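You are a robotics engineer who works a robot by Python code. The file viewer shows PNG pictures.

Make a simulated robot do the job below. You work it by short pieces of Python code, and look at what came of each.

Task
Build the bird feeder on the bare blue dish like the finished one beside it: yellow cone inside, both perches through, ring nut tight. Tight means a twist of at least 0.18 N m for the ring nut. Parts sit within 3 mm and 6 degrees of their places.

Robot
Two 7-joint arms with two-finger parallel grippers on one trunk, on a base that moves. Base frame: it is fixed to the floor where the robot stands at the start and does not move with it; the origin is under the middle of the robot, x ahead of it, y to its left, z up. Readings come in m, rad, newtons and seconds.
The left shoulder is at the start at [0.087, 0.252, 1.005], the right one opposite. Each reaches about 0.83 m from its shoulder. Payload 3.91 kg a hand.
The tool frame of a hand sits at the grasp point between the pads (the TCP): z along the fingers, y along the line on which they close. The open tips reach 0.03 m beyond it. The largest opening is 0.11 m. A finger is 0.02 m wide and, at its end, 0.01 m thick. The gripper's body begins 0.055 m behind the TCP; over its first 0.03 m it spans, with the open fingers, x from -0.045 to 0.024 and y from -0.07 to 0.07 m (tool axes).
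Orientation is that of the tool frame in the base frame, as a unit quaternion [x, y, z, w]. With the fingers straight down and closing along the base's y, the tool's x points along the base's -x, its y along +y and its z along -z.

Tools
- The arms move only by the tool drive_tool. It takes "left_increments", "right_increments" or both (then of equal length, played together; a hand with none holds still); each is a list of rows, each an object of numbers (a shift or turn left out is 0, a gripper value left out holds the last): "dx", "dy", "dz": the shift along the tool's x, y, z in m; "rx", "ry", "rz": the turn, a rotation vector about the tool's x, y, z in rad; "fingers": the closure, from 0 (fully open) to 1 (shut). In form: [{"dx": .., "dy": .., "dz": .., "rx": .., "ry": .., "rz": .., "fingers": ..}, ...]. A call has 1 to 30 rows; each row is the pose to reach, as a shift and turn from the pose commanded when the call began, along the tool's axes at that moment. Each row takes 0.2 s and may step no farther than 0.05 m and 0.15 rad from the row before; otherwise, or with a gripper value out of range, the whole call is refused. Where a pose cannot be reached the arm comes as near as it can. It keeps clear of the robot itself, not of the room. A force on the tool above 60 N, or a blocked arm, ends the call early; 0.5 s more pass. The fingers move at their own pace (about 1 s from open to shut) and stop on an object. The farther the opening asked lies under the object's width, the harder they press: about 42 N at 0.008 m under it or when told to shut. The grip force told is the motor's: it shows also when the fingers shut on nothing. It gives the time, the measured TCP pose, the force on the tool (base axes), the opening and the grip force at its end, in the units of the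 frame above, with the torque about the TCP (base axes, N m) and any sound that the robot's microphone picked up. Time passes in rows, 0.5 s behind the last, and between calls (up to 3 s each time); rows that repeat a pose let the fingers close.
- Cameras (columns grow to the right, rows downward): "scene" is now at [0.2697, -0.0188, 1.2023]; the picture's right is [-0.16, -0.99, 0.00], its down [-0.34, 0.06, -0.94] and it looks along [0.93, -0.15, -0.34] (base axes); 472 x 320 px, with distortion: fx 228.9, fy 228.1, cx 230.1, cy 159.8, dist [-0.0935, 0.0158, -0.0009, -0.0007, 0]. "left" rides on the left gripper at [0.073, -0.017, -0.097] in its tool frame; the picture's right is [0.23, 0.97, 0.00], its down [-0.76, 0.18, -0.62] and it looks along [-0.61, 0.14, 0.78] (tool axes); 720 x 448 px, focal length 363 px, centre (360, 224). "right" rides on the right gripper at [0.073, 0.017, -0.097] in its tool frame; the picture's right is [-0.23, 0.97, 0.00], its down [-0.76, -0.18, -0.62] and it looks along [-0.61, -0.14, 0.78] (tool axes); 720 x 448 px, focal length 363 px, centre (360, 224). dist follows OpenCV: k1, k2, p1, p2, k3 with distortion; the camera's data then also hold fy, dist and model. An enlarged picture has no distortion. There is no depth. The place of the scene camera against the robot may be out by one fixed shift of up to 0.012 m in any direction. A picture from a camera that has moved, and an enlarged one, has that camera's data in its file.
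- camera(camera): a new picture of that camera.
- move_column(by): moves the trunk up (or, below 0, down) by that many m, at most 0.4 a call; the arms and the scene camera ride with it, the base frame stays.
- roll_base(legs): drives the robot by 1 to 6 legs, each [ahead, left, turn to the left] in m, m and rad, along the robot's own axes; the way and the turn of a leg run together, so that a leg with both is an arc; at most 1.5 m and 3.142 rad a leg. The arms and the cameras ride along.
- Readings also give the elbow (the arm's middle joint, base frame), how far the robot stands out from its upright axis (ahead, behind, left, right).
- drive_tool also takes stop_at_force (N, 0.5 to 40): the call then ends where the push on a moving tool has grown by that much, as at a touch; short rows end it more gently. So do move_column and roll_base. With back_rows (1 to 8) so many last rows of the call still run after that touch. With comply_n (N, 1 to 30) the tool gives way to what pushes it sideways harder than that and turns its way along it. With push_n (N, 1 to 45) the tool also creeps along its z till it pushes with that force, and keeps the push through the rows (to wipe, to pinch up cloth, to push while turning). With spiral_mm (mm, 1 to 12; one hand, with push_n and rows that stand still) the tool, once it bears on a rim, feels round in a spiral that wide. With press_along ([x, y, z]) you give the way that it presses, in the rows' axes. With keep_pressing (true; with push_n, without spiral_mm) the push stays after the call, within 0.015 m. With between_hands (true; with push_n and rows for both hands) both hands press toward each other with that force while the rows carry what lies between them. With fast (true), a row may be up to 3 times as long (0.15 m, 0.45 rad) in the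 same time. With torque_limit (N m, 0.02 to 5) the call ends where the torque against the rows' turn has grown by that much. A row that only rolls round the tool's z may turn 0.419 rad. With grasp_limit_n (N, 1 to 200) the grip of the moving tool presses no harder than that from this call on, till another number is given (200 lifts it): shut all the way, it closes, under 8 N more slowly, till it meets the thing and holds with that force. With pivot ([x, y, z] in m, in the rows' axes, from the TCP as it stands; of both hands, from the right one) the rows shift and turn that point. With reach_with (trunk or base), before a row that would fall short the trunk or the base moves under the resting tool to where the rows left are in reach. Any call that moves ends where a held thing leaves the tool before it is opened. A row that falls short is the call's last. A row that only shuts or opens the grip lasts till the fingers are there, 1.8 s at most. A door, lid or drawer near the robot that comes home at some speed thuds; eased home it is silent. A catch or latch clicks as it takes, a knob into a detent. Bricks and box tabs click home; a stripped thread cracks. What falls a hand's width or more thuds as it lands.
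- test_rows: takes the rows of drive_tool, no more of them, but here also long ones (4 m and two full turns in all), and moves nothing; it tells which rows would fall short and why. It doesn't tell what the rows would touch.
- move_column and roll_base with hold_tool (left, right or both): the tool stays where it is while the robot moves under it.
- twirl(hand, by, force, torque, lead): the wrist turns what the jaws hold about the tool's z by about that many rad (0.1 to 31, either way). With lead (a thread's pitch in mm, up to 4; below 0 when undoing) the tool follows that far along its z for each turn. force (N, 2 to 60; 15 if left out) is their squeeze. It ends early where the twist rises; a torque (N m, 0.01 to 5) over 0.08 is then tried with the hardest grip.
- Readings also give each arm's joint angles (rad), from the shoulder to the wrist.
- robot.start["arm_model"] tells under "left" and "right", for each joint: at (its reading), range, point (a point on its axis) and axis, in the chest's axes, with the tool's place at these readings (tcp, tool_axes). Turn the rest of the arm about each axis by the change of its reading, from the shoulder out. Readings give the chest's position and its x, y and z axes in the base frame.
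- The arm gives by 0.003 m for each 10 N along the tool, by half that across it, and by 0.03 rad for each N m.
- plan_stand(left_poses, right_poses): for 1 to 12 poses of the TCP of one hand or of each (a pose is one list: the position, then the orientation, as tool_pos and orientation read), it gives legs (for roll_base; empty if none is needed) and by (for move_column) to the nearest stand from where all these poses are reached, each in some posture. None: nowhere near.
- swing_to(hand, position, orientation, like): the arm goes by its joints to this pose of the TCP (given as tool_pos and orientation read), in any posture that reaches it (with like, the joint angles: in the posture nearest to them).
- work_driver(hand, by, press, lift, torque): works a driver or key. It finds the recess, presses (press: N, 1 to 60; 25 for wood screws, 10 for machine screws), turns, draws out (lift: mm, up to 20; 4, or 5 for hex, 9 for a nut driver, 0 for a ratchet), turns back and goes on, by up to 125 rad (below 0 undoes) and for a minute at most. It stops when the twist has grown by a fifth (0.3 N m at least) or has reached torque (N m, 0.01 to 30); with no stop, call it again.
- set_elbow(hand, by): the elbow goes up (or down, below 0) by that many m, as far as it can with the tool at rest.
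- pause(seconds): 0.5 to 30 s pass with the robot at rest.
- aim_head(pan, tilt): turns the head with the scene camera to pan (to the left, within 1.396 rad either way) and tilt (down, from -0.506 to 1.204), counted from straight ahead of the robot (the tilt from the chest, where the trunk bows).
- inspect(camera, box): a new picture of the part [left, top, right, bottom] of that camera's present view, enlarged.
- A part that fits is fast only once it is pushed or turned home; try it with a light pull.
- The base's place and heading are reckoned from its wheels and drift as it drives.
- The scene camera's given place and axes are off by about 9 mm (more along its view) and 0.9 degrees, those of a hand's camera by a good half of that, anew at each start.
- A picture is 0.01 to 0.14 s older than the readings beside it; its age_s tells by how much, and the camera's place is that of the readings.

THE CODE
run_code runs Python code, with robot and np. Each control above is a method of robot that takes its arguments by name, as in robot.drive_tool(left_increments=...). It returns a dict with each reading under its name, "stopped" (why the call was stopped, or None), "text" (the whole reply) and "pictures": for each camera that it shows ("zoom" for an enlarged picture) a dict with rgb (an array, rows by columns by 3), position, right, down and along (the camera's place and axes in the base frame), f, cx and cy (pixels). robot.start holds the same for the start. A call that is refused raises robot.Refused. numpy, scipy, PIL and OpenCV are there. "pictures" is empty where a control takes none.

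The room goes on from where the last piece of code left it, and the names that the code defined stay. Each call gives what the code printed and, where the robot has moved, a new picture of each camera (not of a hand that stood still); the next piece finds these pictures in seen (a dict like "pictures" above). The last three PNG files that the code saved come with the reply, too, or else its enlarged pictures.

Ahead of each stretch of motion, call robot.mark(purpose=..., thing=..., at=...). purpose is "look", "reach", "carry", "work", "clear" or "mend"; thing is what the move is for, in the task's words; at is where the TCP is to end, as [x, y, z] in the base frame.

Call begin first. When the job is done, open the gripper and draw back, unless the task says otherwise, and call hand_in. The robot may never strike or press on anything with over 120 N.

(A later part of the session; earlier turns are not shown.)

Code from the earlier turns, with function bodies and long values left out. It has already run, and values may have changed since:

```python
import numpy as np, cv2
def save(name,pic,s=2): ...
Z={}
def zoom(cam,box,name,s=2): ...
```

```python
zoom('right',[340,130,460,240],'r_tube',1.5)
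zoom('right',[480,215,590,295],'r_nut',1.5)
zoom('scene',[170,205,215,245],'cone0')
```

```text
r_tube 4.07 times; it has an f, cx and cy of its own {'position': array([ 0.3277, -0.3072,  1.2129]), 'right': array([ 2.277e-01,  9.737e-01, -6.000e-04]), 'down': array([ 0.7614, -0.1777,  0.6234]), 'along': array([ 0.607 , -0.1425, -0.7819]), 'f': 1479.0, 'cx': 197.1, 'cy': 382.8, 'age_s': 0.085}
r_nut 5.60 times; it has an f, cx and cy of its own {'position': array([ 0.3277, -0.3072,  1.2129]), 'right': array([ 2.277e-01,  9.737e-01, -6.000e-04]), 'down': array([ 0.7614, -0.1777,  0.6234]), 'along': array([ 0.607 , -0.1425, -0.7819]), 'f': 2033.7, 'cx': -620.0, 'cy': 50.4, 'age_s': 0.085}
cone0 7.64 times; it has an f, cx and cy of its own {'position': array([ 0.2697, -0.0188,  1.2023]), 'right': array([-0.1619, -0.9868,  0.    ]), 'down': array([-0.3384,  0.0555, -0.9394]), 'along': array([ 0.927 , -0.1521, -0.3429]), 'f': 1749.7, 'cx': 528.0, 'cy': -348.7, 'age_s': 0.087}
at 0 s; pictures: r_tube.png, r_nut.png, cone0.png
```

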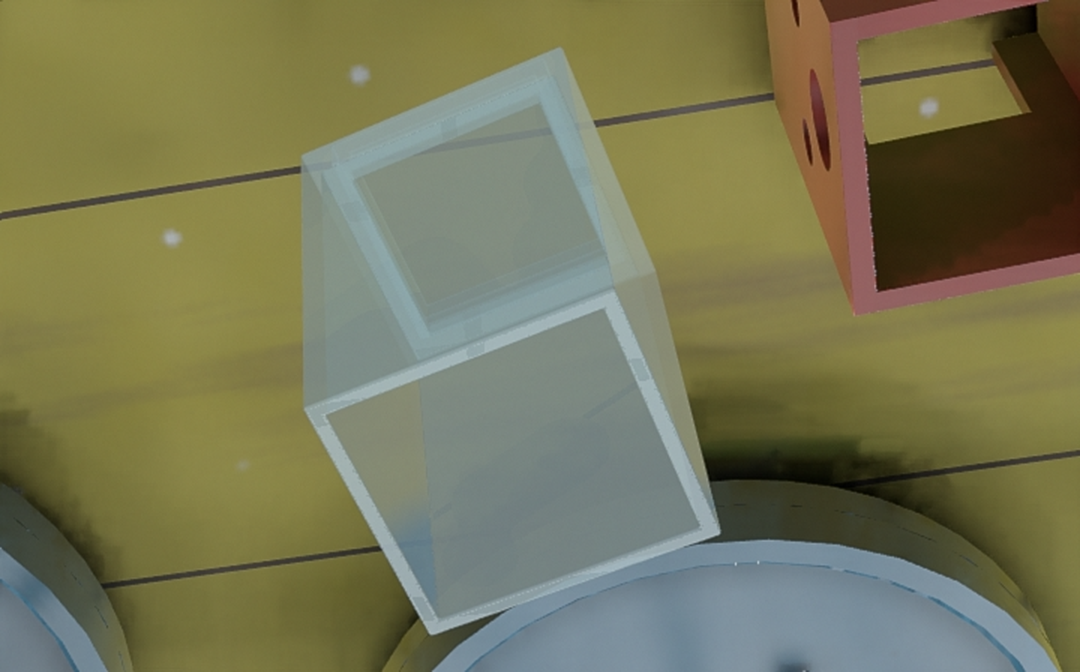

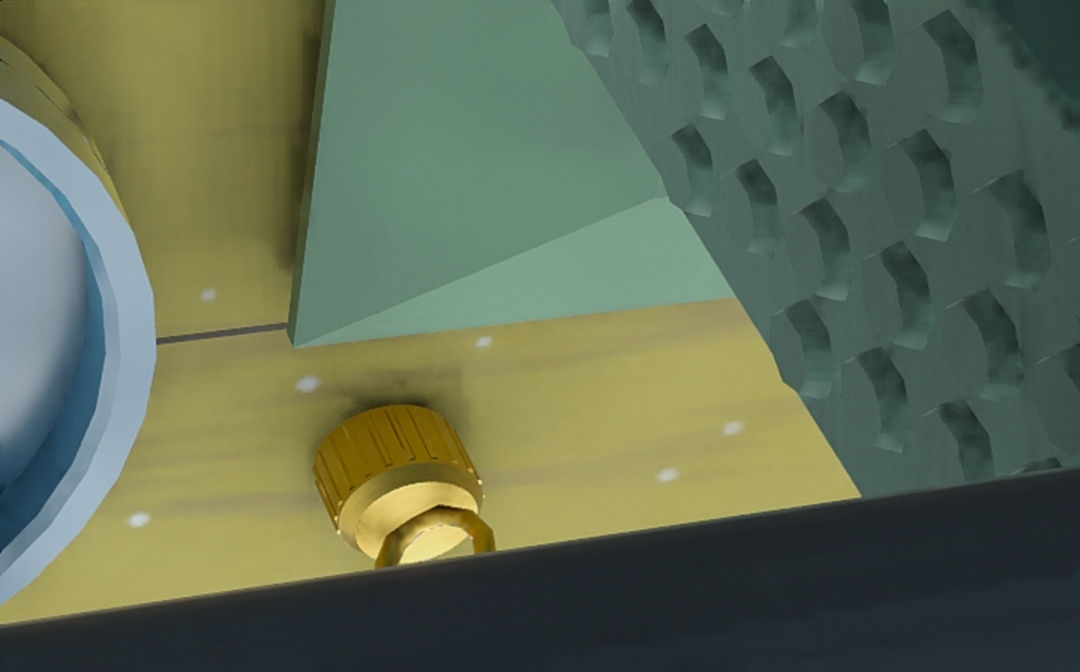

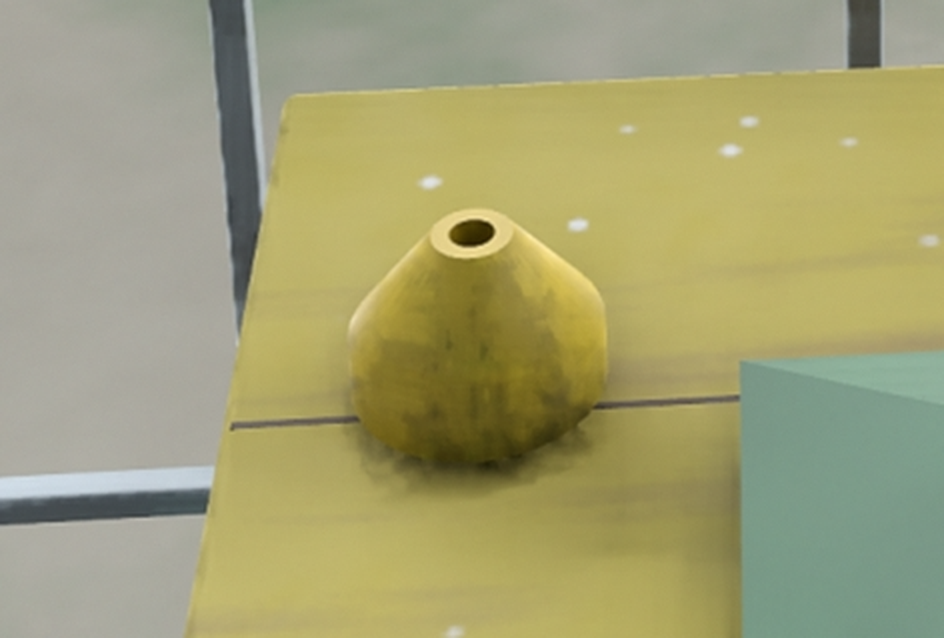

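```python
from scipy.spatial.transform import Rotation as Rot
from scipy.optimize import least_squares
np.set_printoptions(precision=4,suppress=True,linewidth=160)
CAM={};SC={}
for n in Z:
    CAM[n]='right' if n.startswith('r_') else 'left' if n.startswith('l_') else 'scene'
    SC[n]=2 if CAM[n]=='scene' else 1.5
def zoom(cam,box,name,s=None):
    s=s or (2 if cam=='scene' else 1.5)
    r=robot.inspect(camera=cam,box=[int(round(b)) for b in box]); p=r['pictures']['zoom']; Z[name]=p; CAM[name]=cam; SC[name]=s; save(name+'.png',p,s); return p
def speck(n,U,V,rad=9):
    s=SC[n]; a=Z[n]['rgb'].astype(float); u,v=U/s,V/s
    for _ in range(2):
        x0,y0=int(u)-rad,int(v)-rad; x0=max(x0,0);y0=max(y0,0)
        w=a[y0:y0+2*rad+1,x0:x0+2*rad+1,2]; w=w-np.median(w); w=np.clip(w-0.4*w.max(),0,None)
        yy,xx=np.mgrid[:w.shape[0],:w.shape[1]]
        u=x0+(w*xx).sum()/w.sum()+.5; v=y0+(w*yy).sum()/w.sum()+.5
    return u*s,v*s
OBS=[]
def ob(n,d,sp=False,sig=1.0):
    for k,(U,V) in d.items():
        if sp: U,V=speck(n,U,V)
        OBS.append((n,k,U/SC[n],V/SC[n],sig*(0.5 if sp else 1)))
ob('l_roof',dict(s1=(894,345),s2=(857,386),s3=(745,614),s4=(538,553),s5=(500,571),s6=(262,442),s7=(374,450),s8=(157,497),s9=(190,363)),1)
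ob('roof0',dict(s1=(132,398),s2=(164,347),s3=(237,105),s4=(445,115),s5=(474,92),s8=(786,86),s9=(798,205)),1)
ob('r_nut',dict(s9=(208,295),s6=(308,384),s7=(484,342),s8=(139,520),s4=(732,428),s5=(667,475)),1)
ob('perch0',dict(s12=(680,110)),1); ob('l_perch',dict(s12=(270,517),s13=(1038,534)),1); ob('r_perch',dict(s13=(927,265)),1)
ob('red0',dict(s14=(453,576),s15=(848,370)),1); ob('r_red',dict(s14=(495,86)),1); ob('l_red',dict(s14=(780,104),s15=(245,118),s19=(52,192)),1)
ob('r_tube',dict(s15=(359,75),s19=(171,238)),1); ob('tube0',dict(s19=(586,457)),1)
ob('red0',dict(rFL=(275,78),rFR=(516,49),rNR=(682,273),rNL=(409,312),rbNL=(351,601),rbNR=(605,561)))
ob('r_red',dict(rNR=(398,311),rFR=(421,617),rFL=(769,551),rbNR=(311,119),rbNL=(629,47)))
ob('l_red',dict(rNR=(384,208),rNL=(712,272),rFR=(458,474),rbNR=(618,63),rbNL=(893,123),tNL=(124,352),tFL=(280,612)))
ob('tube0',dict(tFL=(216,87),tFR=(400,30),tNR=(629,196),tNL=(433,267),tbNR=(528,512),tbNL=(337,593)))
ob('r_tube',dict(tNR=(304,409),tNL=(613,290),tFL=(720,535),tFR=(431,635),tbNR=(302,157),tbNL=(560,46)))
ob('l_roof',dict(gNR=(223,54),gNL=(733,170),gFL=(668,498),gFR=(219,409),cone=(804,607)))
ob('roof0',dict(gNR=(860,493),gNL=(337,527),gFL=(334,186),cone=(174,110)))
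ob('r_nut',dict(gFR=(295,348)))
ob('perch0',dict(p2L=(101,231),p1L=(63,486),p1R=(883,412)),sig=2); ob('l_perch',dict(p1L=(953,362),p2L=(886,571)),sig=2)
ob('r_perch',dict(p1R=(253,234),p1L=(948,122),p2L=(851,336)),sig=2)
ob('m_low',dict(mA=(291,134),mB=(560,254),mC=(670,183),mp1=(208,358),mp2=(339,430)))
ob('r_model',dict(mA=(611,477),mB=(454,351),mC=(291,443),mp1=(730,264),mp2=(658,196)))
ob('dish0',dict(rodb=(445,326)),sig=2); ob('r_dish',dict(rodb=(528,374)),sig=2)
CORR={c:np.zeros(6) for c in ['scene','left','right']}
def campose(n,corr=None,pic=None):
    p=pic or Z[n]; c=(corr or CORR)[CAM.get(n,n)]
    R=np.array([p['right'],p['down'],p['along']]).T
    U,_,Vt=np.linalg.svd(R); R=U@Vt
    return np.array(p['position'])+R@c[:3], R@Rot.from_rotvec(c[3:]).as_matrix()
def proj(n,X,corr=None):
    o,R=campose(n,corr); p=Z[n]; q=(np.asarray(X)-o)@R
    return np.stack([p['cx']+p['f']*q[...,0]/q[...,2],p['cy']+p['f']*q[...,1]/q[...,2]],-1)
def ray(n,u,v):
    o,R=campose(n); p=Z[n]; d=R@np.array([(u-p['cx'])/p['f'],(v-p['cy'])/p['f'],1]); return o,d/np.linalg.norm(d)
def tri(l):
    A=np.zeros((3,3));b=np.zeros(3)
    for n,u,v in l:
        o,d=ray(n,u,v); M=np.eye(3)-np.outer(d,d); A+=M;b+=M@o
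    return np.linalg.solve(A,b)
def onz(n,U,V,z):
    o,d=ray(n,U/SC[n],V/SC[n]); return o+d*(z-o[2])/d[2]
def BA(extra=None,verbose=True):
    names=sorted({o[1] for o in OBS if sum(q[1]==o[1] for q in OBS)>1})
    obs=[o for o in OBS if o[1] in names]
    X0=np.array([tri([(o[0],o[2],o[3]) for o in obs if o[1]==k]) for k in names])
    cams=list(CORR); pics=sorted({o[0] for o in obs})
    grp={n:([names.index(o[1]) for o in obs if o[0]==n],np.array([o[2:5] for o in obs if o[0]==n])) for n in pics}
    def f(x,det=False):
        corr={c:x[6*i:6*i+6] for i,c in enumerate(cams)}; k0=6*len(cams); zt=x[k0]; X=x[k0+1:].reshape(-1,3); P=dict(zip(names,X)); r=[]
        for n,(idx,m) in grp.items():
            e=(proj(n,X[idx],corr)-m[:,:2])/m[:,2:3]; r+=list(e.ravel())
            if det:
                bad=[(names[i],e[j].round(1)) for j,i in enumerate(idx) if np.abs(e[j]).max()>2]
                if bad: print(n,bad)
        for c in cams:
            s=(0.008,0.011) if c.startswith('scene') else (0.003,0.0055)
            r+=list(corr[c][:3]/s[0])+list(corr[c][3:]/s[1])
        r+=[(P[k][2]-zt)/0.0003 for k in names if (k[0]=='s' and k[1].isdigit()) or k.startswith('rb')]
        if extra: r+=list(extra(P,corr,zt))
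        return np.array(r)
    x0=np.r_[np.concatenate([CORR[c] for c in cams]),0.8,X0.ravel()]
    s=least_squares(f,x0,loss='soft_l1',f_scale=2,x_scale=0.001)
    r=f(s.x,True); k0=6*len(cams)
    sd=np.sqrt(np.diag(np.linalg.inv(s.jac.T@s.jac)))
    for i,c in enumerate(cams): CORR[c]=s.x[6*i:6*i+6]; print(c,CORR[c],'sd',sd[6*i:6*i+6])
    print('zt',s.x[k0],sd[k0],'rms',np.sqrt((r**2).mean()))
    P=dict(zip(names,s.x[k0+1:].reshape(-1,3)))
    if verbose:
        for i,k in enumerate(names): print(k,P[k],sd[k0+1+3*i:k0+4+3*i])
    return P,s.x[k0]
P,zt=BA()
```

```text
l_roof [('s7', array([-1.8, 12.1]))]
scene [ 0.0071  0.0078  0.0011 -0.0121 -0.0003 -0.0129] sd [0.0027 0.0023 0.0023 0.0018 0.0037 0.0024]
left [ 0.0005  0.0004 -0.0019 -0.004   0.0004  0.0052] sd [0.0029 0.0022 0.0022 0.002  0.003  0.0032]
right [ 0.0008  0.0004  0.0012 -0.0044  0.0034  0.0013] sd [0.0029 0.0022 0.0023 0.0021 0.0028 0.0032]
zt 0.8043348206987772 0.006350780927215542 rms 0.8846824427627195
cone [ 0.7726 -0.0104  0.8373] [0.0095 0.0034 0.0076]
gFL [ 0.7585 -0.0543  0.8168] [0.0093 0.0031 0.008 ]
gFR [ 0.7505 -0.1778  0.8166] [0.007  0.0028 0.0062]
gNL [ 0.6345 -0.046   0.8173] [0.0066 0.0029 0.0075]
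gNR [ 0.6228 -0.1674  0.8216] [0.0063 0.003  0.0074]
mA [ 0.6669 -0.4733  0.8982] [0.006  0.0054 0.0053]
mB [ 0.6153 -0.4942  0.8984] [0.0054 0.0056 0.0053]
mC [ 0.6367 -0.5465  0.8978] [0.0058 0.0065 0.0054]
mp1 [ 0.6375 -0.4363  0.8594] [0.0056 0.0049 0.0058]
mp2 [ 0.6116 -0.4469  0.8591] [0.0053 0.005  0.0058]
p1L [0.5249 0.0023 0.8263] [0.0041 0.0032 0.0061]
p1R [ 0.5168 -0.1471  0.8253] [0.0039 0.0024 0.0062]
p2L [ 0.5757 -0.0036  0.826 ] [0.0047 0.0032 0.0061]
rFL [ 0.5522 -0.2022  0.8843] [0.0042 0.0025 0.0053]
rFR [ 0.5523 -0.258   0.884 ] [0.0042 0.0028 0.0053]
rNL [ 0.4964 -0.2018  0.8843] [0.004  0.0029 0.0061]
rNR [ 0.4964 -0.2576  0.8844] [0.0036 0.0027 0.0052]
rbNL [ 0.4969 -0.2024  0.8043] [0.0036 0.0024 0.0063]
rbNR [ 0.4967 -0.2578  0.8043] [0.0037 0.0028 0.0063]
rodb [ 0.7258 -0.2925  0.8189] [0.0069 0.0035 0.0065]
s1 [0.6967 0.0018 0.8043] [0.0063 0.0034 0.0064]
s12 [ 0.6055 -0.1324  0.8043] [0.005  0.0025 0.0064]
s13 [0.5737 0.0265 0.8044] [0.0047 0.0035 0.0064]
s14 [ 0.4983 -0.2255  0.8044] [0.0037 0.0026 0.0063]
s15 [ 0.5271 -0.3385  0.8044] [0.0041 0.0036 0.0064]
s19 [ 0.5545 -0.3847  0.8044] [0.0044 0.0041 0.0064]
s2 [ 0.7144 -0.0061  0.8043] [0.0066 0.0034 0.0064]
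s3 [ 0.8188 -0.0286  0.8043] [0.0081 0.0034 0.0064]
s4 [ 0.8047 -0.0926  0.8044] [0.0078 0.003  0.0064]
s5 [ 0.8152 -0.1034  0.8044] [0.0079 0.003  0.0064]
s6 [ 0.774  -0.1713  0.8044] [0.0073 0.0028 0.0064]
s7 [ 0.7704 -0.1396  0.804 ] [0.0073 0.0028 0.0064]
s8 [ 0.8046 -0.2026  0.8044] [0.0078 0.003  0.0064]
s9 [ 0.7464 -0.1894  0.8044] [0.0069 0.0028 0.0064]
tFL [ 0.5806 -0.2872  0.9019] [0.0046 0.0031 0.005 ]
tFR [ 0.5921 -0.3415  0.9018] [0.0048 0.0036 0.0051]
tNL [ 0.5264 -0.2986  0.9015] [0.0039 0.0031 0.005 ]
tNR [ 0.5378 -0.3529  0.9016] [0.0041 0.0037 0.0051]
tbNL [ 0.5267 -0.2986  0.8115] [0.004  0.0032 0.0063]
tbNR [ 0.5376 -0.3528  0.813 ] [0.0042 0.0038 0.0063]
at 0 s; pictures: none, as the robot has not moved
```

```python
OBS=[o for o in OBS if o[1]!='s7']
P,zt=BA(verbose=False)
def onaxis(n,U,V,xy):
    o,d=ray(n,U/SC[n],V/SC[n]); t=((np.array(xy[:2])-o[:2])@d[:2])/(d[:2]@d[:2]); return o+t*d
print('rod base',P['rodb'],'top',onaxis('rod0',491,73,P['rodb']),'thread end',onaxis('rod0',484,131,P['rodb']), 'rod dia',np.linalg.norm(onaxis('rod0',468,140,P['rodb'])-onaxis('rod0',497,143,P['rodb'])))
mc=(P['mA']+P['mC'])/2; print('model centre',mc)
print('model nut top',onaxis('m_top',517,152,mc),'ring top',onaxis('m_top',552,50,mc),'knob top L,R',onaxis('m_top',413,210,mc),onaxis('m_top',577,238,mc),'knob base',onaxis('m_top',392,275,mc),onaxis('m_top',557,303,mc))
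zf=P['mA'][2]-0.08
for n,l in [('r_dish',[(429,296),(616,272),(664,302),(667,430),(623,466),(450,486),(402,462),(387,337)]),('dish0',[(575,391),(414,401),(357,374),(303,272),(327,247),(478,240),(527,260),(597,359)])]:
    L=np.array([onz(n,*q,zf+0.0035) for q in l]); print(n,L.mean(0)); print(L-L.mean(0))
print('dish rim',[onz('r_dish',*q,zt+0.03) for q in [(163,420),(918,340),(590,118),(196,400),(880,340),(590,141)]])
print('dish rim',[onz('dish0',*q,zt+0.03) for q in [(112,260),(814,380),(570,522),(380,104)]])
print('roof',[onz('l_roof',*q,0.8167) for q in [(223,54),(733,170),(668,498),(219,409)]])
gc=np.mean([onz('l_roof',*q,0.8167) for q in [(223,54),(733,170),(668,498),(219,409)]],0); print(gc,'knob top',onaxis('l_roof',424,388,gc))
zk=onaxis('l_roof',424,388,gc)[2]
print('knob dia',np.linalg.norm(onz('l_roof',369,378,zk)-onz('l_roof',480,397,zk)),'hole',np.linalg.norm(onz('l_roof',408,385,zk)-onz('l_roof',441,391,zk)))
print('cone dia',np.linalg.norm(onz('l_roof',740,535,.817)-onz('l_roof',890,557,.817)),'hole',np.linalg.norm(onz('l_roof',790,605,.837)-onz('l_roof',818,609,.837)),P['cone'])
print('nut',tri([('l_roof',296/1.5,548/1.5),('r_nut',418/1.5,522/1.5)]))
print('table edge',[onz('r_perch',*q,zt) for q in [(1079,68),(830,650)]])
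for c in ['left','right']:
    Z[c+'0']=robot.start['pictures'][c]; CAM[c+'0']=c; SC[c+'0']=1
print('near edge',onz('left0',366,118,zt),onz('right0',106,118,zt),'far',onz('cone0',288,97,zt))
def ony(n,U,V,y):
    o,d=ray(n,U/SC[n],V/SC[n]); return o+d*(y-o[1])/d[1]
print('holes',[ony('red0',*q,-0.2021) for q in [(345,387),(341,362),(350,411),(282,266),(325,262),(315,212),(337,311)]])
```

```text
scene [ 0.0071  0.0079  0.0011 -0.0124 -0.     -0.0135] sd [0.0027 0.0023 0.0023 0.0018 0.0037 0.0024]
left [ 0.0006  0.0004 -0.0018 -0.0032  0.0001  0.005 ] sd [0.0029 0.0022 0.0022 0.002  0.003  0.0032]
right [ 0.0007  0.0004  0.0011 -0.0039  0.0032  0.001 ] sd [0.0029 0.0022 0.0023 0.0021 0.0028 0.0032]
zt 0.8043789081088194 0.006337371268921388 rms 0.2993607115979873
rod base [ 0.7254 -0.2926  0.8189] top [ 0.7257 -0.292   1.0412] thread end [ 0.7256 -0.2923  1.0278] rod dia 0.006094610941075215
model centre [ 0.6515 -0.5099  0.8981]
model nut top [ 0.6515 -0.5099  1.0454] ring top [ 0.6514 -0.5099  1.068 ] knob top L,R [ 0.6621 -0.5011  1.0287] [ 0.6404 -0.5183  1.0295] knob base [ 0.6621 -0.5011  1.0133] [ 0.64   -0.5185  1.0147]
r_dish [ 0.7257 -0.2928  0.8218]
[[-0.0331 -0.0191  0.    ]
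 [-0.0307  0.0229  0.    ]
 [-0.019   0.0327  0.    ]
 [ 0.0229  0.0303  0.    ]
 [ 0.0329  0.019   0.    ]
 [ 0.0303 -0.0227  0.    ]
 [ 0.0193 -0.0329  0.    ]
 [-0.0226 -0.0302  0.    ]]
dish0 [ 0.7261 -0.2928  0.8218]
[[-0.033  -0.0186  0.    ]
 [-0.0308  0.0231  0.    ]
 [-0.0191  0.0329  0.    ]
 [ 0.023   0.0301  0.    ]
 [ 0.0327  0.0191  0.    ]
 [ 0.03   -0.0236  0.    ]
 [ 0.0195 -0.0327  0.    ]
 [-0.0222 -0.0304  0.    ]]
dish rim [array([ 0.7052, -0.3765,  0.8344]), array([ 0.7191, -0.2072,  0.8344]), array([ 0.6393, -0.2725,  0.8344]), array([ 0.7006, -0.3678,  0.8344]), array([ 0.7172, -0.2154,  0.8344]), array([ 0.6454, -0.2731,  0.8344])]
dish rim [array([ 0.7447, -0.2069,  0.8344]), array([ 0.6741, -0.3618,  0.8344]), array([ 0.6373, -0.2784,  0.8344]), array([ 0.8066, -0.3088,  0.8344])]
roof [array([ 0.6262, -0.1694,  0.8167]), array([ 0.6345, -0.046 ,  0.8167]), array([ 0.7577, -0.0542,  0.8167]), array([ 0.7495, -0.1778,  0.8167])]
[ 0.692  -0.1119  0.8167] knob top [ 0.6919 -0.1122  0.8528]
knob dia 0.02718434129598046 hole 0.00808639752292602
cone dia 0.0439428474802928 hole 0.008023691763019761 [ 0.7717 -0.0106  0.8374]
nut [ 0.795  -0.1569  0.8231]
table edge [array([0.5293, 0.0455, 0.8044]), array([0.6947, 0.0361, 0.8044])]
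near edge [0.4671 0.0478 0.8044] [ 0.4265 -0.6322  0.8044] far [0.8678 0.0261 0.8044]
holes [array([ 0.5102, -0.2021,  0.8467]), array([ 0.5128, -0.2021,  0.8502]), array([ 0.5073, -0.2021,  0.8438]), array([ 0.538 , -0.2021,  0.8468]), array([ 0.5237, -0.2021,  0.8646]), array([ 0.5298, -0.2021,  0.8712]), array([ 0.517 , -0.2021,  0.8591])]
at 0 s; pictures: none, as the robot has not moved
```

```python
def ori(head,tilt=0):
    return (Rot.from_euler('z',head,degrees=True)*Rot.from_euler('y',180-tilt,degrees=True))
def pose(p,R): return [float(a) for a in p]+[float(a) for a in R.as_quat()]
rod=np.array([0.7257,-0.2927])
LP=[pose([0.757,-0.011,0.835],ori(0,45)),pose([0.716,-0.281,1.09],ori(-50,45)),pose([0.716,-0.281,0.85],ori(-50,45)),
 pose([0.524,-0.22,0.875],ori(-90,42)),pose([0.726,-0.283,1.13],ori(-94,42)),pose([0.726,-0.283,0.89],ori(-94,42)),
 pose([0.524,-0.015,0.85],ori(-93,0)),pose([0.73,-0.23,0.885],ori(-94,0)),pose([0.692,-0.112,0.87],ori(-4,0)),pose([*rod,1.11],ori(-4,0)),pose([0.795,-0.157,0.837],ori(-4,0))]
r=robot.plan_stand(left_poses=LP); print(r['text'])
for x in [0.80,0.84,0.88,0.92,0.96]:
    r=robot.plan_stand(left_poses=[pose([x,-0.1,0.84],ori(0,0))],right_poses=[pose([x,-0.6,0.84],ori(0,0))]); print(x,r['text'])
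```

```text
legs: [[0.15, -0.3, 0.0], [0.0, 0.0, -0.262]]
by: 0.1
0.8 legs: [[0.15, -0.3, 0.0]]
by: -0.1
0.84 legs: [[0.15, -0.3, 0.0]]
by: -0.1
0.88 legs: None
by: None
0.92 legs: None
by: None
0.96 legs: None
by: None
at 0 s; pictures: scene
```

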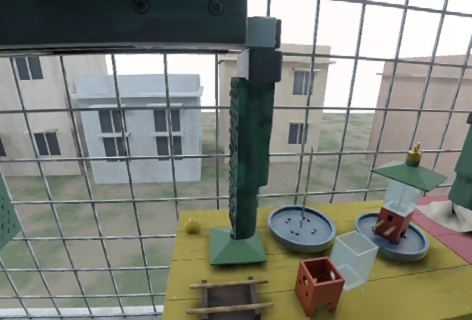

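```python
AM=robot.start['arm_model']
def rodr(a,t):
    K=np.array([[0,-a[2],a[1]],[a[2],0,-a[0]],[-a[1],a[0],0]]); return np.eye(3)+np.sin(t)*K+(1-np.cos(t))*K@K
AMn={h:{k:np.array(v,float) for k,v in AM[h].items()} for h in AM}
for h in AMn: AMn[h]['axis']/=np.linalg.norm(AMn[h]['axis'],axis=1)[:,None]
def fk(h,q,ch):
    m=AMn[h]; R=ch[1].copy(); t=ch[0].copy(); pts=[];ax=[]
    for i in range(7):
        pts.append(R@m['point'][i]+t); ax.append(R@m['axis'][i])
        Ri=rodr(m['axis'][i],q[i]-m['at'][i]); t=t+R@(m['point'][i]-Ri@m['point'][i]); R=R@Ri
    return R@m['tcp']+t, R@m['tool_axes'].T, np.array(pts),np.array(ax)
S0=robot.start
ch0=(np.array(S0['chest position']),np.array(S0['chest axes']).T)
for h in ['left','right']:
    p,R,pts,_=fk(h,S0[h+'_joint angles'],ch0); print(h,p,Rot.from_matrix(R).as_quat(),pts[[1,3,5]])
def ik(h,p,R,ch,q0,it=80):
    m=AMn[h]; lo,hi=m['range'].T; q=np.array(q0,float); Rm=R.as_matrix()
    for k in range(it):
        pp,RR,pts,ax=fk(h,q,ch); e=np.r_[p-pp,0.3*Rot.from_matrix(Rm@RR.T).as_rotvec()]
        J=np.vstack([np.cross(ax,pp-pts).T,0.3*ax.T]); Ji=J.T@np.linalg.inv(J@J.T+2e-4*np.eye(6))
        g=(np.clip(lo+0.4-q,0,None)-np.clip(q-hi+0.4,0,None))*(0.3 if k<it-15 else 0)
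        dq=Ji@e+(np.eye(7)-Ji@J)@g; dq*=min(1,0.3/(np.abs(dq).max()+1e-9)); q=np.clip(q+dq,lo,hi)
    return q,np.linalg.norm(e),pts
def chest(x,y,hd,dz):
    Rz=Rot.from_euler('z',hd).as_matrix(); return (Rz@ch0[0]+[x,y,dz],Rz@ch0[1])
for st in [(0.15,-0.3,-0.262,0.1),(0.11,-0.33,-0.06,0.1),(0.10,-0.30,-0.25,0.1)]:
    print(st); q=S0['left_joint angles']
    for l in LP:
        q,e,pts=ik('left',np.array(l[:3]),Rot.from_quat(l[3:]),chest(*st),q); print(np.array(l[:3]),q.round(2),round(e,4),'elbow',pts[3].round(2))
```

```text
left [0.3659 0.0146 1.144 ] [-0.0002  1.     -0.      0.0002] [[0.0873 0.2521 1.0041]
 [0.3645 0.2863 1.1876]
 [0.3659 0.0146 1.334 ]]
right [ 0.4001 -0.3238  1.1146] [-0.0003  1.      0.0002 -0.    ] [[ 0.0873 -0.2519  1.0041]
 [ 0.1455 -0.4846  1.2367]
 [ 0.4    -0.3238  1.3047]]
(0.15, -0.3, -0.262, 0.1)
[ 0.757 -0.011  0.835] [ 1.82  1.45 -1.63  2.16 -2.69  0.95 -1.72] 0.0 elbow [0.45 0.22 1.08]
[ 0.716 -0.281  1.09 ] [ 2.31  0.96 -1.32  2.12 -1.76  1.18 -2.51] 0.0 elbow [0.57 0.11 1.14]
[ 0.716 -0.281  0.85 ] [ 1.85  0.97 -1.56  2.12 -2.42  0.82 -2.33] 0.0 elbow [0.56 0.12 1.03]
[ 0.524 -0.22   0.875] [ 2.76  1.2  -2.57  2.51 -1.93  0.4  -3.  ] 0.0454 elbow [0.5  0.18 1.16]
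[ 0.726 -0.283  1.13 ] [ 1.84  0.52 -0.44  1.68 -1.54  1.85 -3.  ] 0.1454 elbow [ 0.62 -0.    1.03]
[ 0.726 -0.283  0.89 ] [ 1.49  0.8  -0.83  1.79 -1.57  1.24 -3.  ] 0.2325 elbow [0.55 0.08 0.96]
[ 0.524 -0.015  0.85 ] [ 0.1   2.57 -0.41  2.51 -2.04  0.18 -3.  ] 0.0436 elbow [0.5  0.06 1.33]
[ 0.73  -0.23   0.885] [-0.19  2.57  0.04  1.79 -2.86 -0.56 -1.34] 0.2785 elbow [0.56 0.04 1.27]
[ 0.692 -0.112  0.87 ] [-0.12  2.57 -0.15  2.   -2.86 -0.42 -0.06] 0.2032 elbow [0.55 0.05 1.29]
[ 0.7257 -0.2927  1.11  ] [ 0.15  2.57  0.2   1.5  -2.86 -1.17  0.39] 0.3045 elbow [0.49 0.05 1.34]
[ 0.795 -0.157  0.837] [-0.38  2.57 -0.08  1.59 -2.86 -0.56  0.05] 0.2487 elbow [0.59 0.03 1.23]
(0.11, -0.33, -0.06, 0.1)
[ 0.757 -0.011  0.835] [ 1.88  1.09 -1.58  1.83 -2.52  0.89 -1.97] 0.0 elbow [0.4  0.19 1.05]
[ 0.716 -0.281  1.09 ] [ 2.41  0.7  -1.5   1.8  -1.62  1.   -2.77] 0.0 elbow [0.49 0.09 1.17]
[ 0.716 -0.281  0.85 ] [ 2.03  0.69 -1.72  1.8  -2.15  0.64 -2.59] 0.0 elbow [0.49 0.09 1.06]
[ 0.524 -0.22   0.875] [ 1.83  1.09 -1.48  2.28 -1.55  0.82 -3.  ] 0.176 elbow [0.4  0.19 1.04]
[ 0.726 -0.283  1.13 ] [ 2.02  0.3  -0.63  1.26 -1.55  1.79 -3.  ] 0.2349 elbow [ 0.54 -0.02  1.07]
[ 0.726 -0.283  0.89 ] [ 1.66  0.46 -0.89  1.38 -1.57  1.37 -3.  ] 0.306 elbow [0.49 0.03 0.96]
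[ 0.524 -0.015  0.85 ] [ 2.05  1.33 -1.65  2.27 -1.73  1.43 -3.  ] 0.2256 elbow [0.34 0.23 1.09]
[ 0.73  -0.23   0.885] [ 2.17  0.43 -1.63  1.35 -1.57  1.5  -3.  ] 0.2401 elbow [0.53 0.01 1.1 ]
[ 0.692 -0.112  0.87 ] [ 2.16  0.78 -1.65  1.63 -1.6   1.47 -2.29] 0.0 elbow [0.48 0.11 1.09]
[ 0.7257 -0.2927  1.11  ] [ 2.65  0.17 -1.79  1.02 -1.11  1.7  -2.32] 0.0 elbow [ 0.51 -0.07  1.25]
[ 0.795 -0.157  0.837] [ 2.23  0.38 -1.95  0.98 -1.33  1.29 -2.58] 0.0 elbow [ 0.54 -0.01  1.11]
(0.1, -0.3, -0.25, 0.1)
[ 0.757 -0.011  0.835] [ 1.85  1.33 -1.61  1.97 -2.59  0.91 -1.82] 0.0 elbow [0.42 0.2  1.07]
[ 0.716 -0.281  1.09 ] [ 2.37  0.9  -1.42  1.93 -1.71  1.09 -2.65] 0.0 elbow [0.53 0.1  1.15]
[ 0.716 -0.281  0.85 ] [ 1.95  0.91 -1.64  1.93 -2.28  0.71 -2.46] 0.0 elbow [0.52 0.1  1.05]
[ 0.524 -0.22   0.875] [ 2.5   1.23 -2.26  2.39 -1.6   0.51 -3.  ] 0.1277 elbow [0.45 0.19 1.13]
[ 0.726 -0.283  1.13 ] [ 1.94  0.5  -0.54  1.44 -1.55  1.8  -3.  ] 0.197 elbow [ 0.57 -0.01  1.06]
[ 0.726 -0.283  0.89 ] [ 1.55  0.68 -0.8   1.55 -1.57  1.32 -3.  ] 0.2738 elbow [0.52 0.05 0.96]
[ 0.524 -0.015  0.85 ] [ 1.28  1.57 -0.91  2.39 -1.76  1.4  -3.  ] 0.2025 elbow [0.36 0.24 1.1 ]
[ 0.73  -0.23   0.885] [ 2.18  0.66 -1.64  1.51 -1.58  1.49 -3.  ] 0.2042 elbow [0.56 0.03 1.1 ]
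[ 0.692 -0.112  0.87 ] [ 2.16  1.02 -1.66  1.79 -1.61  1.46 -2.19] 0.0 elbow [0.51 0.13 1.1 ]
[ 0.7257 -0.2927  1.11  ] [ 2.67  0.41 -1.78  1.21 -1.16  1.72 -2.17] 0.0 elbow [ 0.55 -0.05  1.24]
[ 0.795 -0.157  0.837] [ 2.25  0.66 -1.94  1.22 -1.4   1.28 -2.43] 0.0 elbow [0.56 0.03 1.11]
at 0 s; pictures: none, as the robot has not moved
```

```python
LP=[pose([0.772,0.012,0.835],ori(90,-50)),pose([0.726,-0.27,1.09],ori(90,-50)),pose([0.726,-0.27,0.85],ori(90,-50)),
 pose([0.524,-0.21,0.875],ori(90,-50)),pose([0.726,-0.28,1.13],ori(86,-50)),pose([0.726,-0.28,0.89],ori(86,-50)),
 pose([0.524,0.01,0.84],ori(87,-50)),pose([0.72,-0.10,0.875],ori(86,-50)),pose([0.74,-0.21,0.875],ori(86,-50)),pose([0.56,-0.31,0.89],ori(102,-50)),pose([0.692,-0.112,0.87],ori(86,0)),pose([*rod,1.12],ori(86,0)),pose([0.795,-0.157,0.837],ori(86,0))]
for st in [(0.11,-0.26,-0.25,0.1),(0.11,-0.22,-0.25,0.08)]:
    print(st); q=S0['left_joint angles']
    for l in LP:
        q,e,pts=ik('left',np.array(l[:3]),Rot.from_quat(l[3:]),chest(*st),q); print(np.array(l[:3]),q.round(2),round(e,4),'elbow',pts[3].round(2))
print(robot.plan_stand(left_poses=LP[:12])['text'])
robot.mark(purpose='look',thing='the floor to the right, before stepping to the bare blue dish',at=list(S0['left_tool_pos']))
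r=robot.aim_head(pan=-1.3,tilt=0.6); print(r['text'])
```

```text
(0.11, -0.26, -0.25, 0.1)
[0.772 0.012 0.835] [ 1.74  1.13 -1.36  1.15 -0.75  1.21 -1.61] 0.0 elbow [0.48 0.2  1.04]
[ 0.726 -0.27   1.09 ] [ 2.27  0.82 -1.36  1.6  -1.06  1.08 -0.58] 0.0 elbow [0.55 0.12 1.13]
[ 0.726 -0.27   0.85 ] [ 1.85  0.81 -1.47  1.57 -1.16  0.74 -0.88] 0.0 elbow [0.54 0.12 1.02]
[ 0.524 -0.21   0.875] [ 1.9   1.25 -1.67  2.4  -1.7   0.53 -0.27] 0.0 elbow [0.45 0.23 1.06]
[ 0.726 -0.28   1.13 ] [ 2.35  0.75 -1.37  1.49 -0.97  1.17 -0.64] 0.0 elbow [0.56 0.1  1.15]
[ 0.726 -0.28   0.89 ] [ 1.94  0.79 -1.48  1.56 -1.09  0.83 -0.91] 0.0 elbow [0.55 0.11 1.04]
[0.524 0.01  0.84 ] [ 1.65  1.78 -1.6   2.13 -0.71  0.79 -1.67] 0.0 elbow [0.31 0.29 1.12]
[ 0.72  -0.1    0.875] [ 1.79  1.16 -1.35  1.59 -0.9   1.02 -1.28] 0.0 elbow [0.47 0.21 1.05]
[ 0.74  -0.21   0.875] [ 1.85  0.91 -1.4   1.52 -1.02  0.92 -1.08] 0.0 elbow [0.53 0.15 1.03]
[ 0.56 -0.31  0.89] [ 1.92  0.89 -1.61  2.3  -2.24  0.69  0.51] 0.0 elbow [0.53 0.14 1.04]
[ 0.692 -0.112  0.87 ] [ 2.33  0.92 -1.88  1.81 -1.54  1.35 -0.52] 0.0 elbow [0.54 0.15 1.13]
[ 0.7257 -0.2927  1.12  ] [ 2.68  0.3  -1.77  1.13 -1.13  1.72 -0.57] 0.0 elbow [ 0.56 -0.04  1.25]
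[ 0.795 -0.157  0.837] [ 2.26  0.59 -1.96  1.24 -1.39  1.27 -0.78] 0.0 elbow [0.58 0.05 1.11]
(0.11, -0.22, -0.25, 0.08)
[0.772 0.012 0.835] [ 1.77  1.12 -1.34  1.26 -0.81  1.15 -1.48] 0.0 elbow [0.48 0.24 1.02]
[ 0.726 -0.27   1.09 ] [ 2.3   0.71 -1.35  1.53 -1.09  1.08 -0.51] 0.0 elbow [0.57 0.12 1.12]
[ 0.726 -0.27   0.85 ] [ 1.9   0.72 -1.47  1.55 -1.23  0.74 -0.77] 0.0 elbow [0.56 0.13 1.01]
[ 0.524 -0.21   0.875] [ 1.98  1.12 -1.67  2.4  -1.83  0.57 -0.03] 0.0 elbow [0.49 0.24 1.04]
[ 0.726 -0.28   1.13 ] [ 2.4   0.64 -1.39  1.41 -0.97  1.16 -0.6 ] 0.0 elbow [0.57 0.1  1.15]
[ 0.726 -0.28   0.89 ] [ 2.    0.7  -1.51  1.53 -1.11  0.81 -0.82] 0.0 elbow [0.57 0.12 1.04]
[0.524 0.01  0.84 ] [ 1.75  1.74 -1.62  2.23 -0.83  0.75 -1.45] 0.0 elbow [0.32 0.33 1.09]
[ 0.72  -0.1    0.875] [ 1.89  1.11 -1.42  1.63 -0.93  0.97 -1.17] 0.0 elbow [0.49 0.24 1.04]
[ 0.74  -0.21   0.875] [ 1.94  0.84 -1.46  1.52 -1.03  0.89 -0.99] 0.0 elbow [0.54 0.16 1.03]
[ 0.56 -0.31  0.89] [ 2.05  0.75 -1.67  2.26 -2.25  0.71  0.64] 0.0 elbow [0.56 0.14 1.04]
[ 0.692 -0.112  0.87 ] [ 2.44  0.79 -1.98  1.78 -1.44  1.31 -0.46] 0.0 elbow [0.55 0.15 1.14]
[ 0.7257 -0.2927  1.12  ] [ 2.7   0.15 -1.81  0.94 -1.07  1.75 -0.62] 0.0 elbow [ 0.55 -0.05  1.24]
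[ 0.795 -0.157  0.837] [ 2.31  0.49 -2.    1.19 -1.32  1.28 -0.75] 0.0 elbow [0.59 0.05 1.11]
legs: [[0.15, -0.225, 0.0], [0.0, 0.0, -0.262]]
by: 0.1
time_s: 1.0
left_tool_pos: [0.365, 0.0147, 1.1444]
left_orientation: [0.0, 1.0, 0.0, 0.001]
left_wrist_force: [-0.7, 1.1, -0.3]
left_wrist_torque: [0.0, -0.03, 0.0]
left_opening: 0.11
left_grip_force: 0.1
left_joint angles: [2.738, 0.185, -1.155, 1.583, -0.962, 2.011, -1.485]
left_elbow: [0.3658, 0.2863, 1.1868]
right_tool_pos: [0.3996, -0.323, 1.117]
right_orientation: [-0.001, 1.0, 0.0, 0.0]
right_wrist_force: [-0.5, -0.6, 0.0]
right_wrist_torque: [0.0, -0.01, 0.01]
right_opening: 0.1097
right_grip_force: 0.0
right_joint angles: [0.473, 2.314, 0.654, 1.824, 2.402, -1.721, 0.63]
right_elbow: [0.1464, -0.4843, 1.2393]
trunk travel left (down, up): [-0.264, 0.25]
robot x, y, heading: [0.0014, 0.0007, 0.003]
stands out: [0.451, 0.32, 0.356, 0.566]
chest position: [0.071, 0.0001, 1.0157]
chest axes: [[0.8146, 0.0, -0.5801], [0.0, 1.0, 0.0], [0.5801, 0.0, 0.8146]]
head pan, tilt: [-0.162, 0.351]
cut short: leg 1
at 1 s; pictures: scene
```

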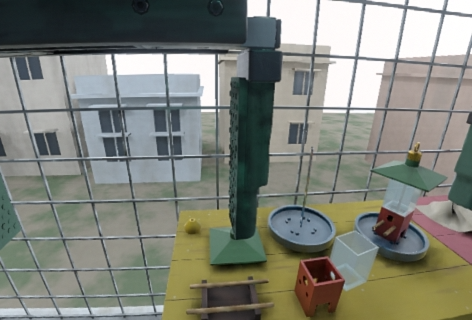

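```python
print(r['stopped'], [k for k in r if k not in S0])
```

```text
None ['cut short']
at 1 s; pictures: none, as the robot has not moved
```

```python
from scipy.spatial.transform import Slerp
ST=dict(r)
def upd(r,hand='left',show=True):
    global ST
    ST=dict(r)
    if show:
        print('t',r['time_s'],'stopped:',r['stopped'],{k:r[k] for k in r if k not in S0})
        for h in ([hand] if hand!='both' else ['left','right']):
            print(' ',h,r[h+'_tool_pos'],r[h+'_orientation'],'F',r[h+'_wrist_force'],'T',r[h+'_wrist_torque'],'open',r[h+'_opening'],'grip',r[h+'_grip_force'],'q',r[h+'_joint angles'])
    return r
def cur(h='left'): return np.array(ST[h+'_tool_pos']),Rot.from_quat(ST[h+'_orientation'])
def clo(w): return float(np.clip(1-w/0.11,0,1))
def mkrows(h,way,v=0.04,w=0.13,blend=0.0,op=None,start=None,minrows=2):
    p0,R0=start or cur(h)
    Ps=[p0]+[np.array(a[0],float) for a in way]; Rs=[R0]
    for a in way: Rs.append(a[1] if len(a)>1 and a[1] is not None else Rs[-1])
    vs=[a[2] if len(a)>2 else v for a in way]
    T=np.r_[0,np.cumsum([max(np.linalg.norm(Ps[i+1]-Ps[i])/vs[i],(Rs[i].inv()*Rs[i+1]).magnitude()/w,1e-3) for i in range(len(way))])]
    n=max(minrows,int(np.ceil(T[-1]+1.5))); sp=np.minimum(1,np.minimum(np.arange(n)+1,n-np.arange(n))/2.4); s=np.clip(np.cumsum(sp)/sp.sum()*T[-1],0,T[-1])
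    sl=Slerp(T,Rot.concatenate(Rs)); Ps=np.array(Ps); rows=[]
    for k,t in enumerate(s):
        b=min(blend,t,T[-1]-t); ts=np.clip(t+np.linspace(-b,b,9),0,T[-1])
        p=np.array([np.interp(ts,T,Ps[:,j]).mean() for j in range(3)]); R=sl(ts).mean()
        d=R0.inv().apply(p-p0); rv=(R0.inv()*R).as_rotvec()
        row=dict(zip(['dx','dy','dz','rx','ry','rz'],[float(a) for a in np.r_[d,rv]]))
        if op is not None: row['fingers']=clo(op)
        rows.append(row)
    return rows
def go(h,way,v=0.04,w=0.13,blend=0.0,op=None,hold=0,minrows=2,test=False,**kw):
    rows=mkrows(h,way,v,w,blend,op,minrows=minrows); rows+= [dict(rows[-1])]*hold
    if test: print(len(rows),robot.test_rows(**{h+'_increments':rows})['text']); return
    return upd(robot.drive_tool(**{h+'_increments':rows},**kw),h)
robot.mark(purpose='reach',thing='yellow cone',at=[0.772,0.012,0.835])
upd(robot.move_column(by=0.1),'both'); print(ST['chest position'],ST['chest axes'])
go('left',[([0.44,0.08,1.22],ori(20,-8)),([0.54,0.36,1.10],ori(104.3,-50))],blend=2,op=0.07,test=True)
```

```text
t 2.8 stopped: None {}
  left [0.3656, 0.0143, 1.2441] [-0.001, 1.0, 0.0, -0.001] F [-0.3, 0.6, 1.0] T [-0.01, 0.03, -0.02] open 0.11 grip 0.0 q [2.66, 0.183, -1.196, 1.522, -0.97, 2.011, -1.555]
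  right [0.4005, -0.3239, 1.215] [-0.001, 1.0, 0.001, -0.001] F [0.4, -0.3, -0.6] T [-0.04, 0.01, 0.02] open 0.1097 grip 0.1 q [0.354, 2.368, 0.621, 1.758, 2.421, -1.703, 0.574]
[0.0537, -0.0002, 1.1102] [[0.8679, 0.0001, -0.4968], [0.0, 1.0, 0.0001], [0.4968, -0.0001, 0.8679]]
17 every row is in reach
at 3 s; pictures: scene, right, left
```

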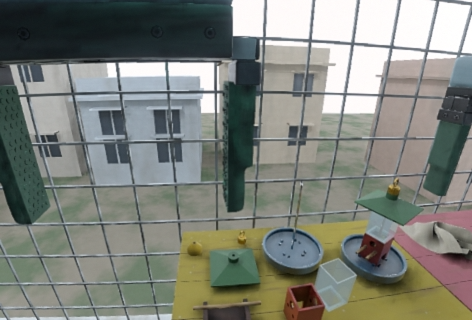

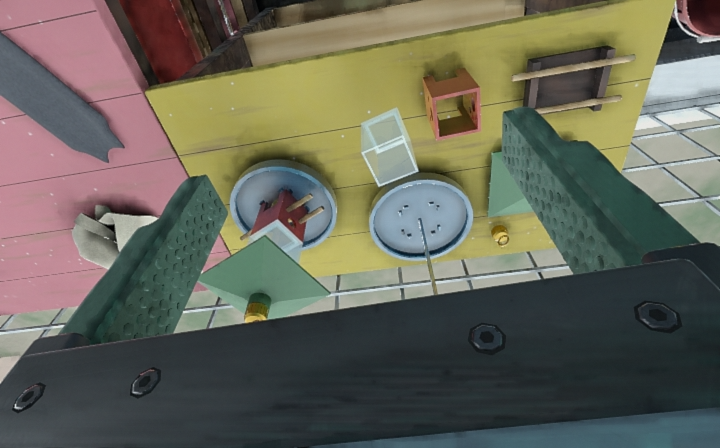

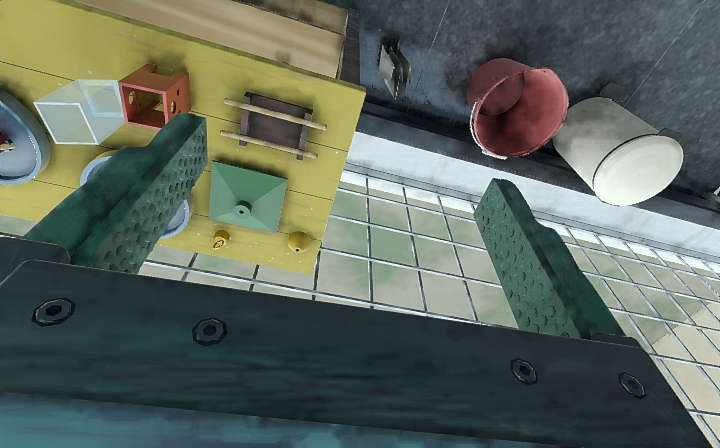

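```python
VIEWS=[]; OB=[]; EPOCH=0; VID={}
def givenpose(p):
    R=np.array([p['right'],p['down'],p['along']]).T; U,_,Vt=np.linalg.svd(R); return np.array(p['position']),U@Vt
def viewof(cam,p):
    o,R=givenpose(p)
    for i,v in enumerate(VIEWS):
        if v['cam']==cam and v['ep']==EPOCH and np.abs(v['o']-o).max()<1.5e-4 and np.abs(v['R']-R).max()<3e-4: return i
    VIEWS.append(dict(cam=cam,o=o,R=R,ep=EPOCH,d=np.zeros(6),tool=None if cam=='scene' else cur(cam))); return len(VIEWS)-1
for n in Z: VID[n]=viewof(CAM[n],Z[n])
def addob(n,k,u,v,sig):
    p=Z[n]; OB.append((VID[n],k,(u-p['cx'])/p['f'],(v-p['cy'])/p['f'],sig/p['f']))
for o in OBS: addob(o[0],o[1],o[2],o[3],o[4]*0.6)
EPT={0:np.zeros(3)}
def vpose(i,corr=None,d=None,ept=None):
    v=VIEWS[i]; c=(corr or CORR)[v['cam']]+(v['d'] if d is None else d); e=(ept or EPT)[v['ep']]
    o=v['o']+v['R']@c[:3]; R=v['R']@cv2.Rodrigues(c[3:])[0]
    Rz=rodr([0,0,1],e[2]); c0=np.array([0.7,-0.25,0])
    return Rz@(o-c0)+c0+[e[0],e[1],0],Rz@R
def campose(n,corr=None): return vpose(VID[n])
def reg(cam,p,name,s=1):
    Z[name]=p; CAM[name]=cam; SC[name]=s; VID[name]=viewof(cam,p); return p
def zoom(cam,box,name,s=None,sv=True):
    s=s or (2 if cam=='scene' else 1.5)
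    p=reg(cam,robot.inspect(camera=cam,box=[int(round(b)) for b in box])['pictures']['zoom'],name,s)
    if sv: save(name+'.png',p,s)
    return p
def full(cam):
    return reg(cam,robot.camera(camera=cam)['pictures'][cam],cam+'_full')
def pix(cam,X):
    n=cam+'_full'; p=Z[n]; o,R=campose(n); q=(np.asarray(X)-o)@R
    if q[2]<0.01: return np.array([-999,-999.])
    x,y=q[:2]/q[2]
    if cam=='scene':
        r2=x*x+y*y; k=1-0.0935*r2+0.0158*r2*r2; x*=k;y*=k
    return np.array([p['cx']+p['f']*x,p['cy']+p['f']*y])
def look(cam,X,name,mag=5,sv=True):
    W,H=(472,320) if cam=='scene' else (720,448); u,v=pix(cam,X); w,h=W/mag/2,H/mag/2
    u=np.clip(u,w,W-w); v=np.clip(v,h,H-h); return zoom(cam,[u-w,v-h,u+w,v+h],name,sv=sv)
def ob(n,d,sig=0.6):
    for k,(U,V) in d.items(): addob(n,k,U/SC[n],V/SC[n],sig)
def rect(n,X,half=0.012,res=0.0002):
    g=np.arange(-half,half+res/2,res); gx,gy=np.meshgrid(g,g); W=np.stack([X[0]+gx,X[1]+gy,0*gx+X[2]],-1); uv=(proj(n,W)-0.5).astype(np.float32)
    return cv2.remap(Z[n]['rgb'],uv[...,0],uv[...,1],cv2.INTER_LINEAR,borderMode=cv2.BORDER_REPLICATE),W
def specks(cam,tol=0.006,sv=True):
    full(cam); W,H=(472,320) if cam=='scene' else (720,448); tiles=[]; out=[]
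    for k in [k for k in P if k[0]=='s' and k[1].isdigit()]:
        u,v=pix(cam,P[k])
        if not(4<u<W-4 and 4<v<H-4): continue
        c=np.median(Z[cam+'_full']['rgb'][max(0,int(v)-8):int(v)+9,max(0,int(u)-8):int(u)+9].reshape(-1,3),0)
        if not(c[0]>c[2]+15 and c[0]>0.88*c[1]): continue
        look(cam,P[k],'tmp',5,sv=False); a,Wd=rect('tmp',P[k],half=tol+0.005); b=cv2.GaussianBlur(a[...,2].astype(np.float32),(0,0),2)
        dg=cv2.GaussianBlur(b,(0,0),5)-cv2.GaussianBlur(b,(0,0),14); dg[np.linalg.norm(Wd-P[k],axis=-1)>tol]=-99
        i,j=np.unravel_index(dg.argmax(),dg.shape); rr=np.linalg.norm(Wd-Wd[i,j],axis=-1); ring=(rr>0.0037)&(rr<0.0048); bg=np.median(b[ring])
        if dg.max()<8 or b[ring].std()>7: continue
        w=np.clip(b-bg-0.35*(b[i,j]-bg),0,None)*(rr<0.0037); X=(Wd*w[...,None]).sum((0,1))/w.sum(); uv=proj('tmp',X)
        dist=np.linalg.norm(X-campose('tmp')[0]); addob('tmp',k,*uv,max(0.3,0.00008/dist*Z['tmp']['f'])); out.append((k,((X-P[k])[:2]*1000).round(1).tolist()))
    print(cam,'view',VID[cam+'_full'],out)
EXTRA=[]
def BA(verbose=False):
    global P,zt
    names=sorted({o[1] for o in OB if len({q[0] for q in OB if q[1]==o[1]})>1 or (o[1][0]=='s' and o[1][1].isdigit())}); obs=[o for o in OB if o[1] in names]
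    def init(k):
        if k in P: return P[k]
        A=np.zeros((3,3));b=np.zeros(3)
        for o in obs:
            if o[1]==k:
                c,R=vpose(o[0]); d=R@[o[2],o[3],1]; d/=np.linalg.norm(d); M=np.eye(3)-np.outer(d,d); A+=M;b+=M@c
        if k[0]=='s' and k[1].isdigit(): A[2,2]+=1; b[2]+=zt
        return np.linalg.solve(A,b)
    X0=np.array([init(k) for k in names]); cams=list(CORR); vs=sorted({o[0] for o in obs}); eps=[e for e in EPT if e!=EPOCH]
    vi=np.array([vs.index(o[0]) for o in obs]); pi=np.array([names.index(o[1]) for o in obs]); M=np.array([o[2:5] for o in obs])
    tb=[i for i,k in enumerate(names) if (k[0]=='s' and k[1].isdigit()) or k.startswith('rb')]
    k1=18+6*len(vs); k0=k1+3*len(eps); cache={}
    def f(x,det=False):
        corr={c:x[6*i:6*i+6] for i,c in enumerate(cams)}; D=x[18:k1].reshape(-1,6); ept={e:x[k1+3*i:k1+3*i+3] for i,e in enumerate(eps)}; ept[EPOCH]=np.zeros(3)
        X=x[k0+1:].reshape(-1,3); ps=[]
        for i,v in enumerate(vs):
            key=(v,corr[VIEWS[v]['cam']].tobytes(),D[i].tobytes(),ept[VIEWS[v]['ep']].tobytes())
            if key not in cache: cache[key]=vpose(v,corr,D[i],ept)
            ps.append(cache[key])
        O=np.array([p[0] for p in ps]); RR=np.array([p[1] for p in ps])
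        q=np.einsum('ni,nij->nj',X[pi]-O[vi],RR[vi]); e=(q[:,:2]/q[:,2:]-M[:,:2])/M[:,2:]
        if det: print('bad',[(obs[j][:2],e[j].round(1).tolist()) for j in range(len(obs)) if np.abs(e[j]).max()>3.5])
        r=[e.ravel(),(X[tb,2]-x[k0])/0.0001,(D/np.array([.0003]*3+[.001]*3)).ravel()]
        for c in cams:
            s=(0.008,0.011) if c=='scene' else (0.003,0.0055); r+=[corr[c][:3]/s[0],corr[c][3:]/s[1]]
        for ee in eps: r.append(ept[ee]/0.03)
        for g in EXTRA: r.append(np.atleast_1d(g(dict(zip(names,X)),corr,x[k0])))
        return np.concatenate(r)
    x0=np.r_[np.concatenate([CORR[c] for c in cams]),np.concatenate([VIEWS[v]['d'] for v in vs]),np.array([EPT[e] for e in eps]).ravel(),zt,X0.ravel()]
    s=least_squares(f,x0,loss='soft_l1',f_scale=2,x_scale=0.001,max_nfev=40); r=f(s.x,True); sd=np.sqrt(np.diag(np.linalg.inv(s.jac.T@s.jac)))
    for i,c in enumerate(cams): CORR[c]=s.x[6*i:6*i+6]; print(c,CORR[c],'sd',sd[6*i:6*i+6])
    for i,v in enumerate(vs): VIEWS[v]['d']=s.x[18+6*i:24+6*i]
    print('view d rms',np.sqrt((s.x[18:k1].reshape(-1,6)**2).mean(0)),'last',VIEWS[vs[-1]]['d'])
    for i,e in enumerate(eps): EPT[e]=s.x[k1+3*i:k1+3*i+3]; print('epoch',e,EPT[e])
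    zt=s.x[k0]; print('zt',round(zt,4),round(sd[k0],4),'rms',np.sqrt((r**2).mean()).round(2))
    P=dict(zip(names,s.x[k0+1:].reshape(-1,3)))
    for i,k in enumerate(names):
        if verbose is True or (verbose and k in verbose): print(k,P[k],sd[k0+1+3*i:k0+4+3*i])
for c in ['scene','left','right']: specks(c)
BA(['cone','rodb'])
look('scene',[0.795,-0.157,0.82],'nut1',6)
look('right',[0.651,-0.51,0.9],'r_model1',4)
```

```text
scene view 3 [('s1', [-0.2, -0.4]), ('s12', [-0.2, -0.3]), ('s15', [-0.3, -0.3]), ('s19', [-0.2, -0.3]), ('s2', [-0.3, -0.4]), ('s3', [-0.3, -0.5]), ('s4', [-0.3, -0.4]), ('s5', [-0.3, -0.4]), ('s6', [-0.3, -0.4]), ('s8', [-0.3, -0.4]), ('s9', [-0.2, -0.4])]
left view 4 [('s1', [-2.2, -0.0]), ('s12', [-1.7, 0.3]), ('s13', [-1.7, -0.2]), ('s14', [-1.3, 0.4]), ('s15', [-1.3, 0.7]), ('s2', [-2.2, 0.0]), ('s3', [-2.7, 0.1]), ('s4', [-2.6, 0.4]), ('s5', [-2.6, 0.4]), ('s6', [-2.4, 0.6]), ('s8', [-2.5, 0.7]), ('s9', [-2.2, 0.6])]
right view 5 [('s13', [0.8, 2.8]), ('s14', [0.2, 1.6]), ('s15', [0.2, 1.1]), ('s19', [0.4, 0.9]), ('s4', [2.3, 2.3]), ('s5', [2.4, 2.2]), ('s6', [1.9, 1.9]), ('s8', [2.1, 1.6]), ('s9', [1.8, 1.7])]
bad []
scene [ 0.0072  0.0077  0.0007 -0.0119 -0.0007 -0.0127] sd [0.0022 0.0022 0.0023 0.0011 0.0036 0.0018]
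left [ 0.0006  0.0006 -0.0026 -0.0048  0.0004  0.0054] sd [0.0022 0.0021 0.0023 0.0012 0.0026 0.003 ]
right [ 0.0008  0.0002  0.0019 -0.0039  0.0026  0.0008] sd [0.0022 0.0021 0.0023 0.0012 0.0025 0.003 ]
view d rms [0.     0.0001 0.0006 0.0007 0.0005 0.0005] last [-0.      0.0001  0.001   0.0007 -0.0007 -0.0008]
zt 0.8047 0.0027 rms 0.48
cone [ 0.772  -0.0103  0.8377] [0.0045 0.0028 0.0039]
rodb [ 0.7254 -0.2924  0.8192] [0.003  0.0027 0.003 ]
at 3 s; pictures: nut1.png, r_model1.png
```

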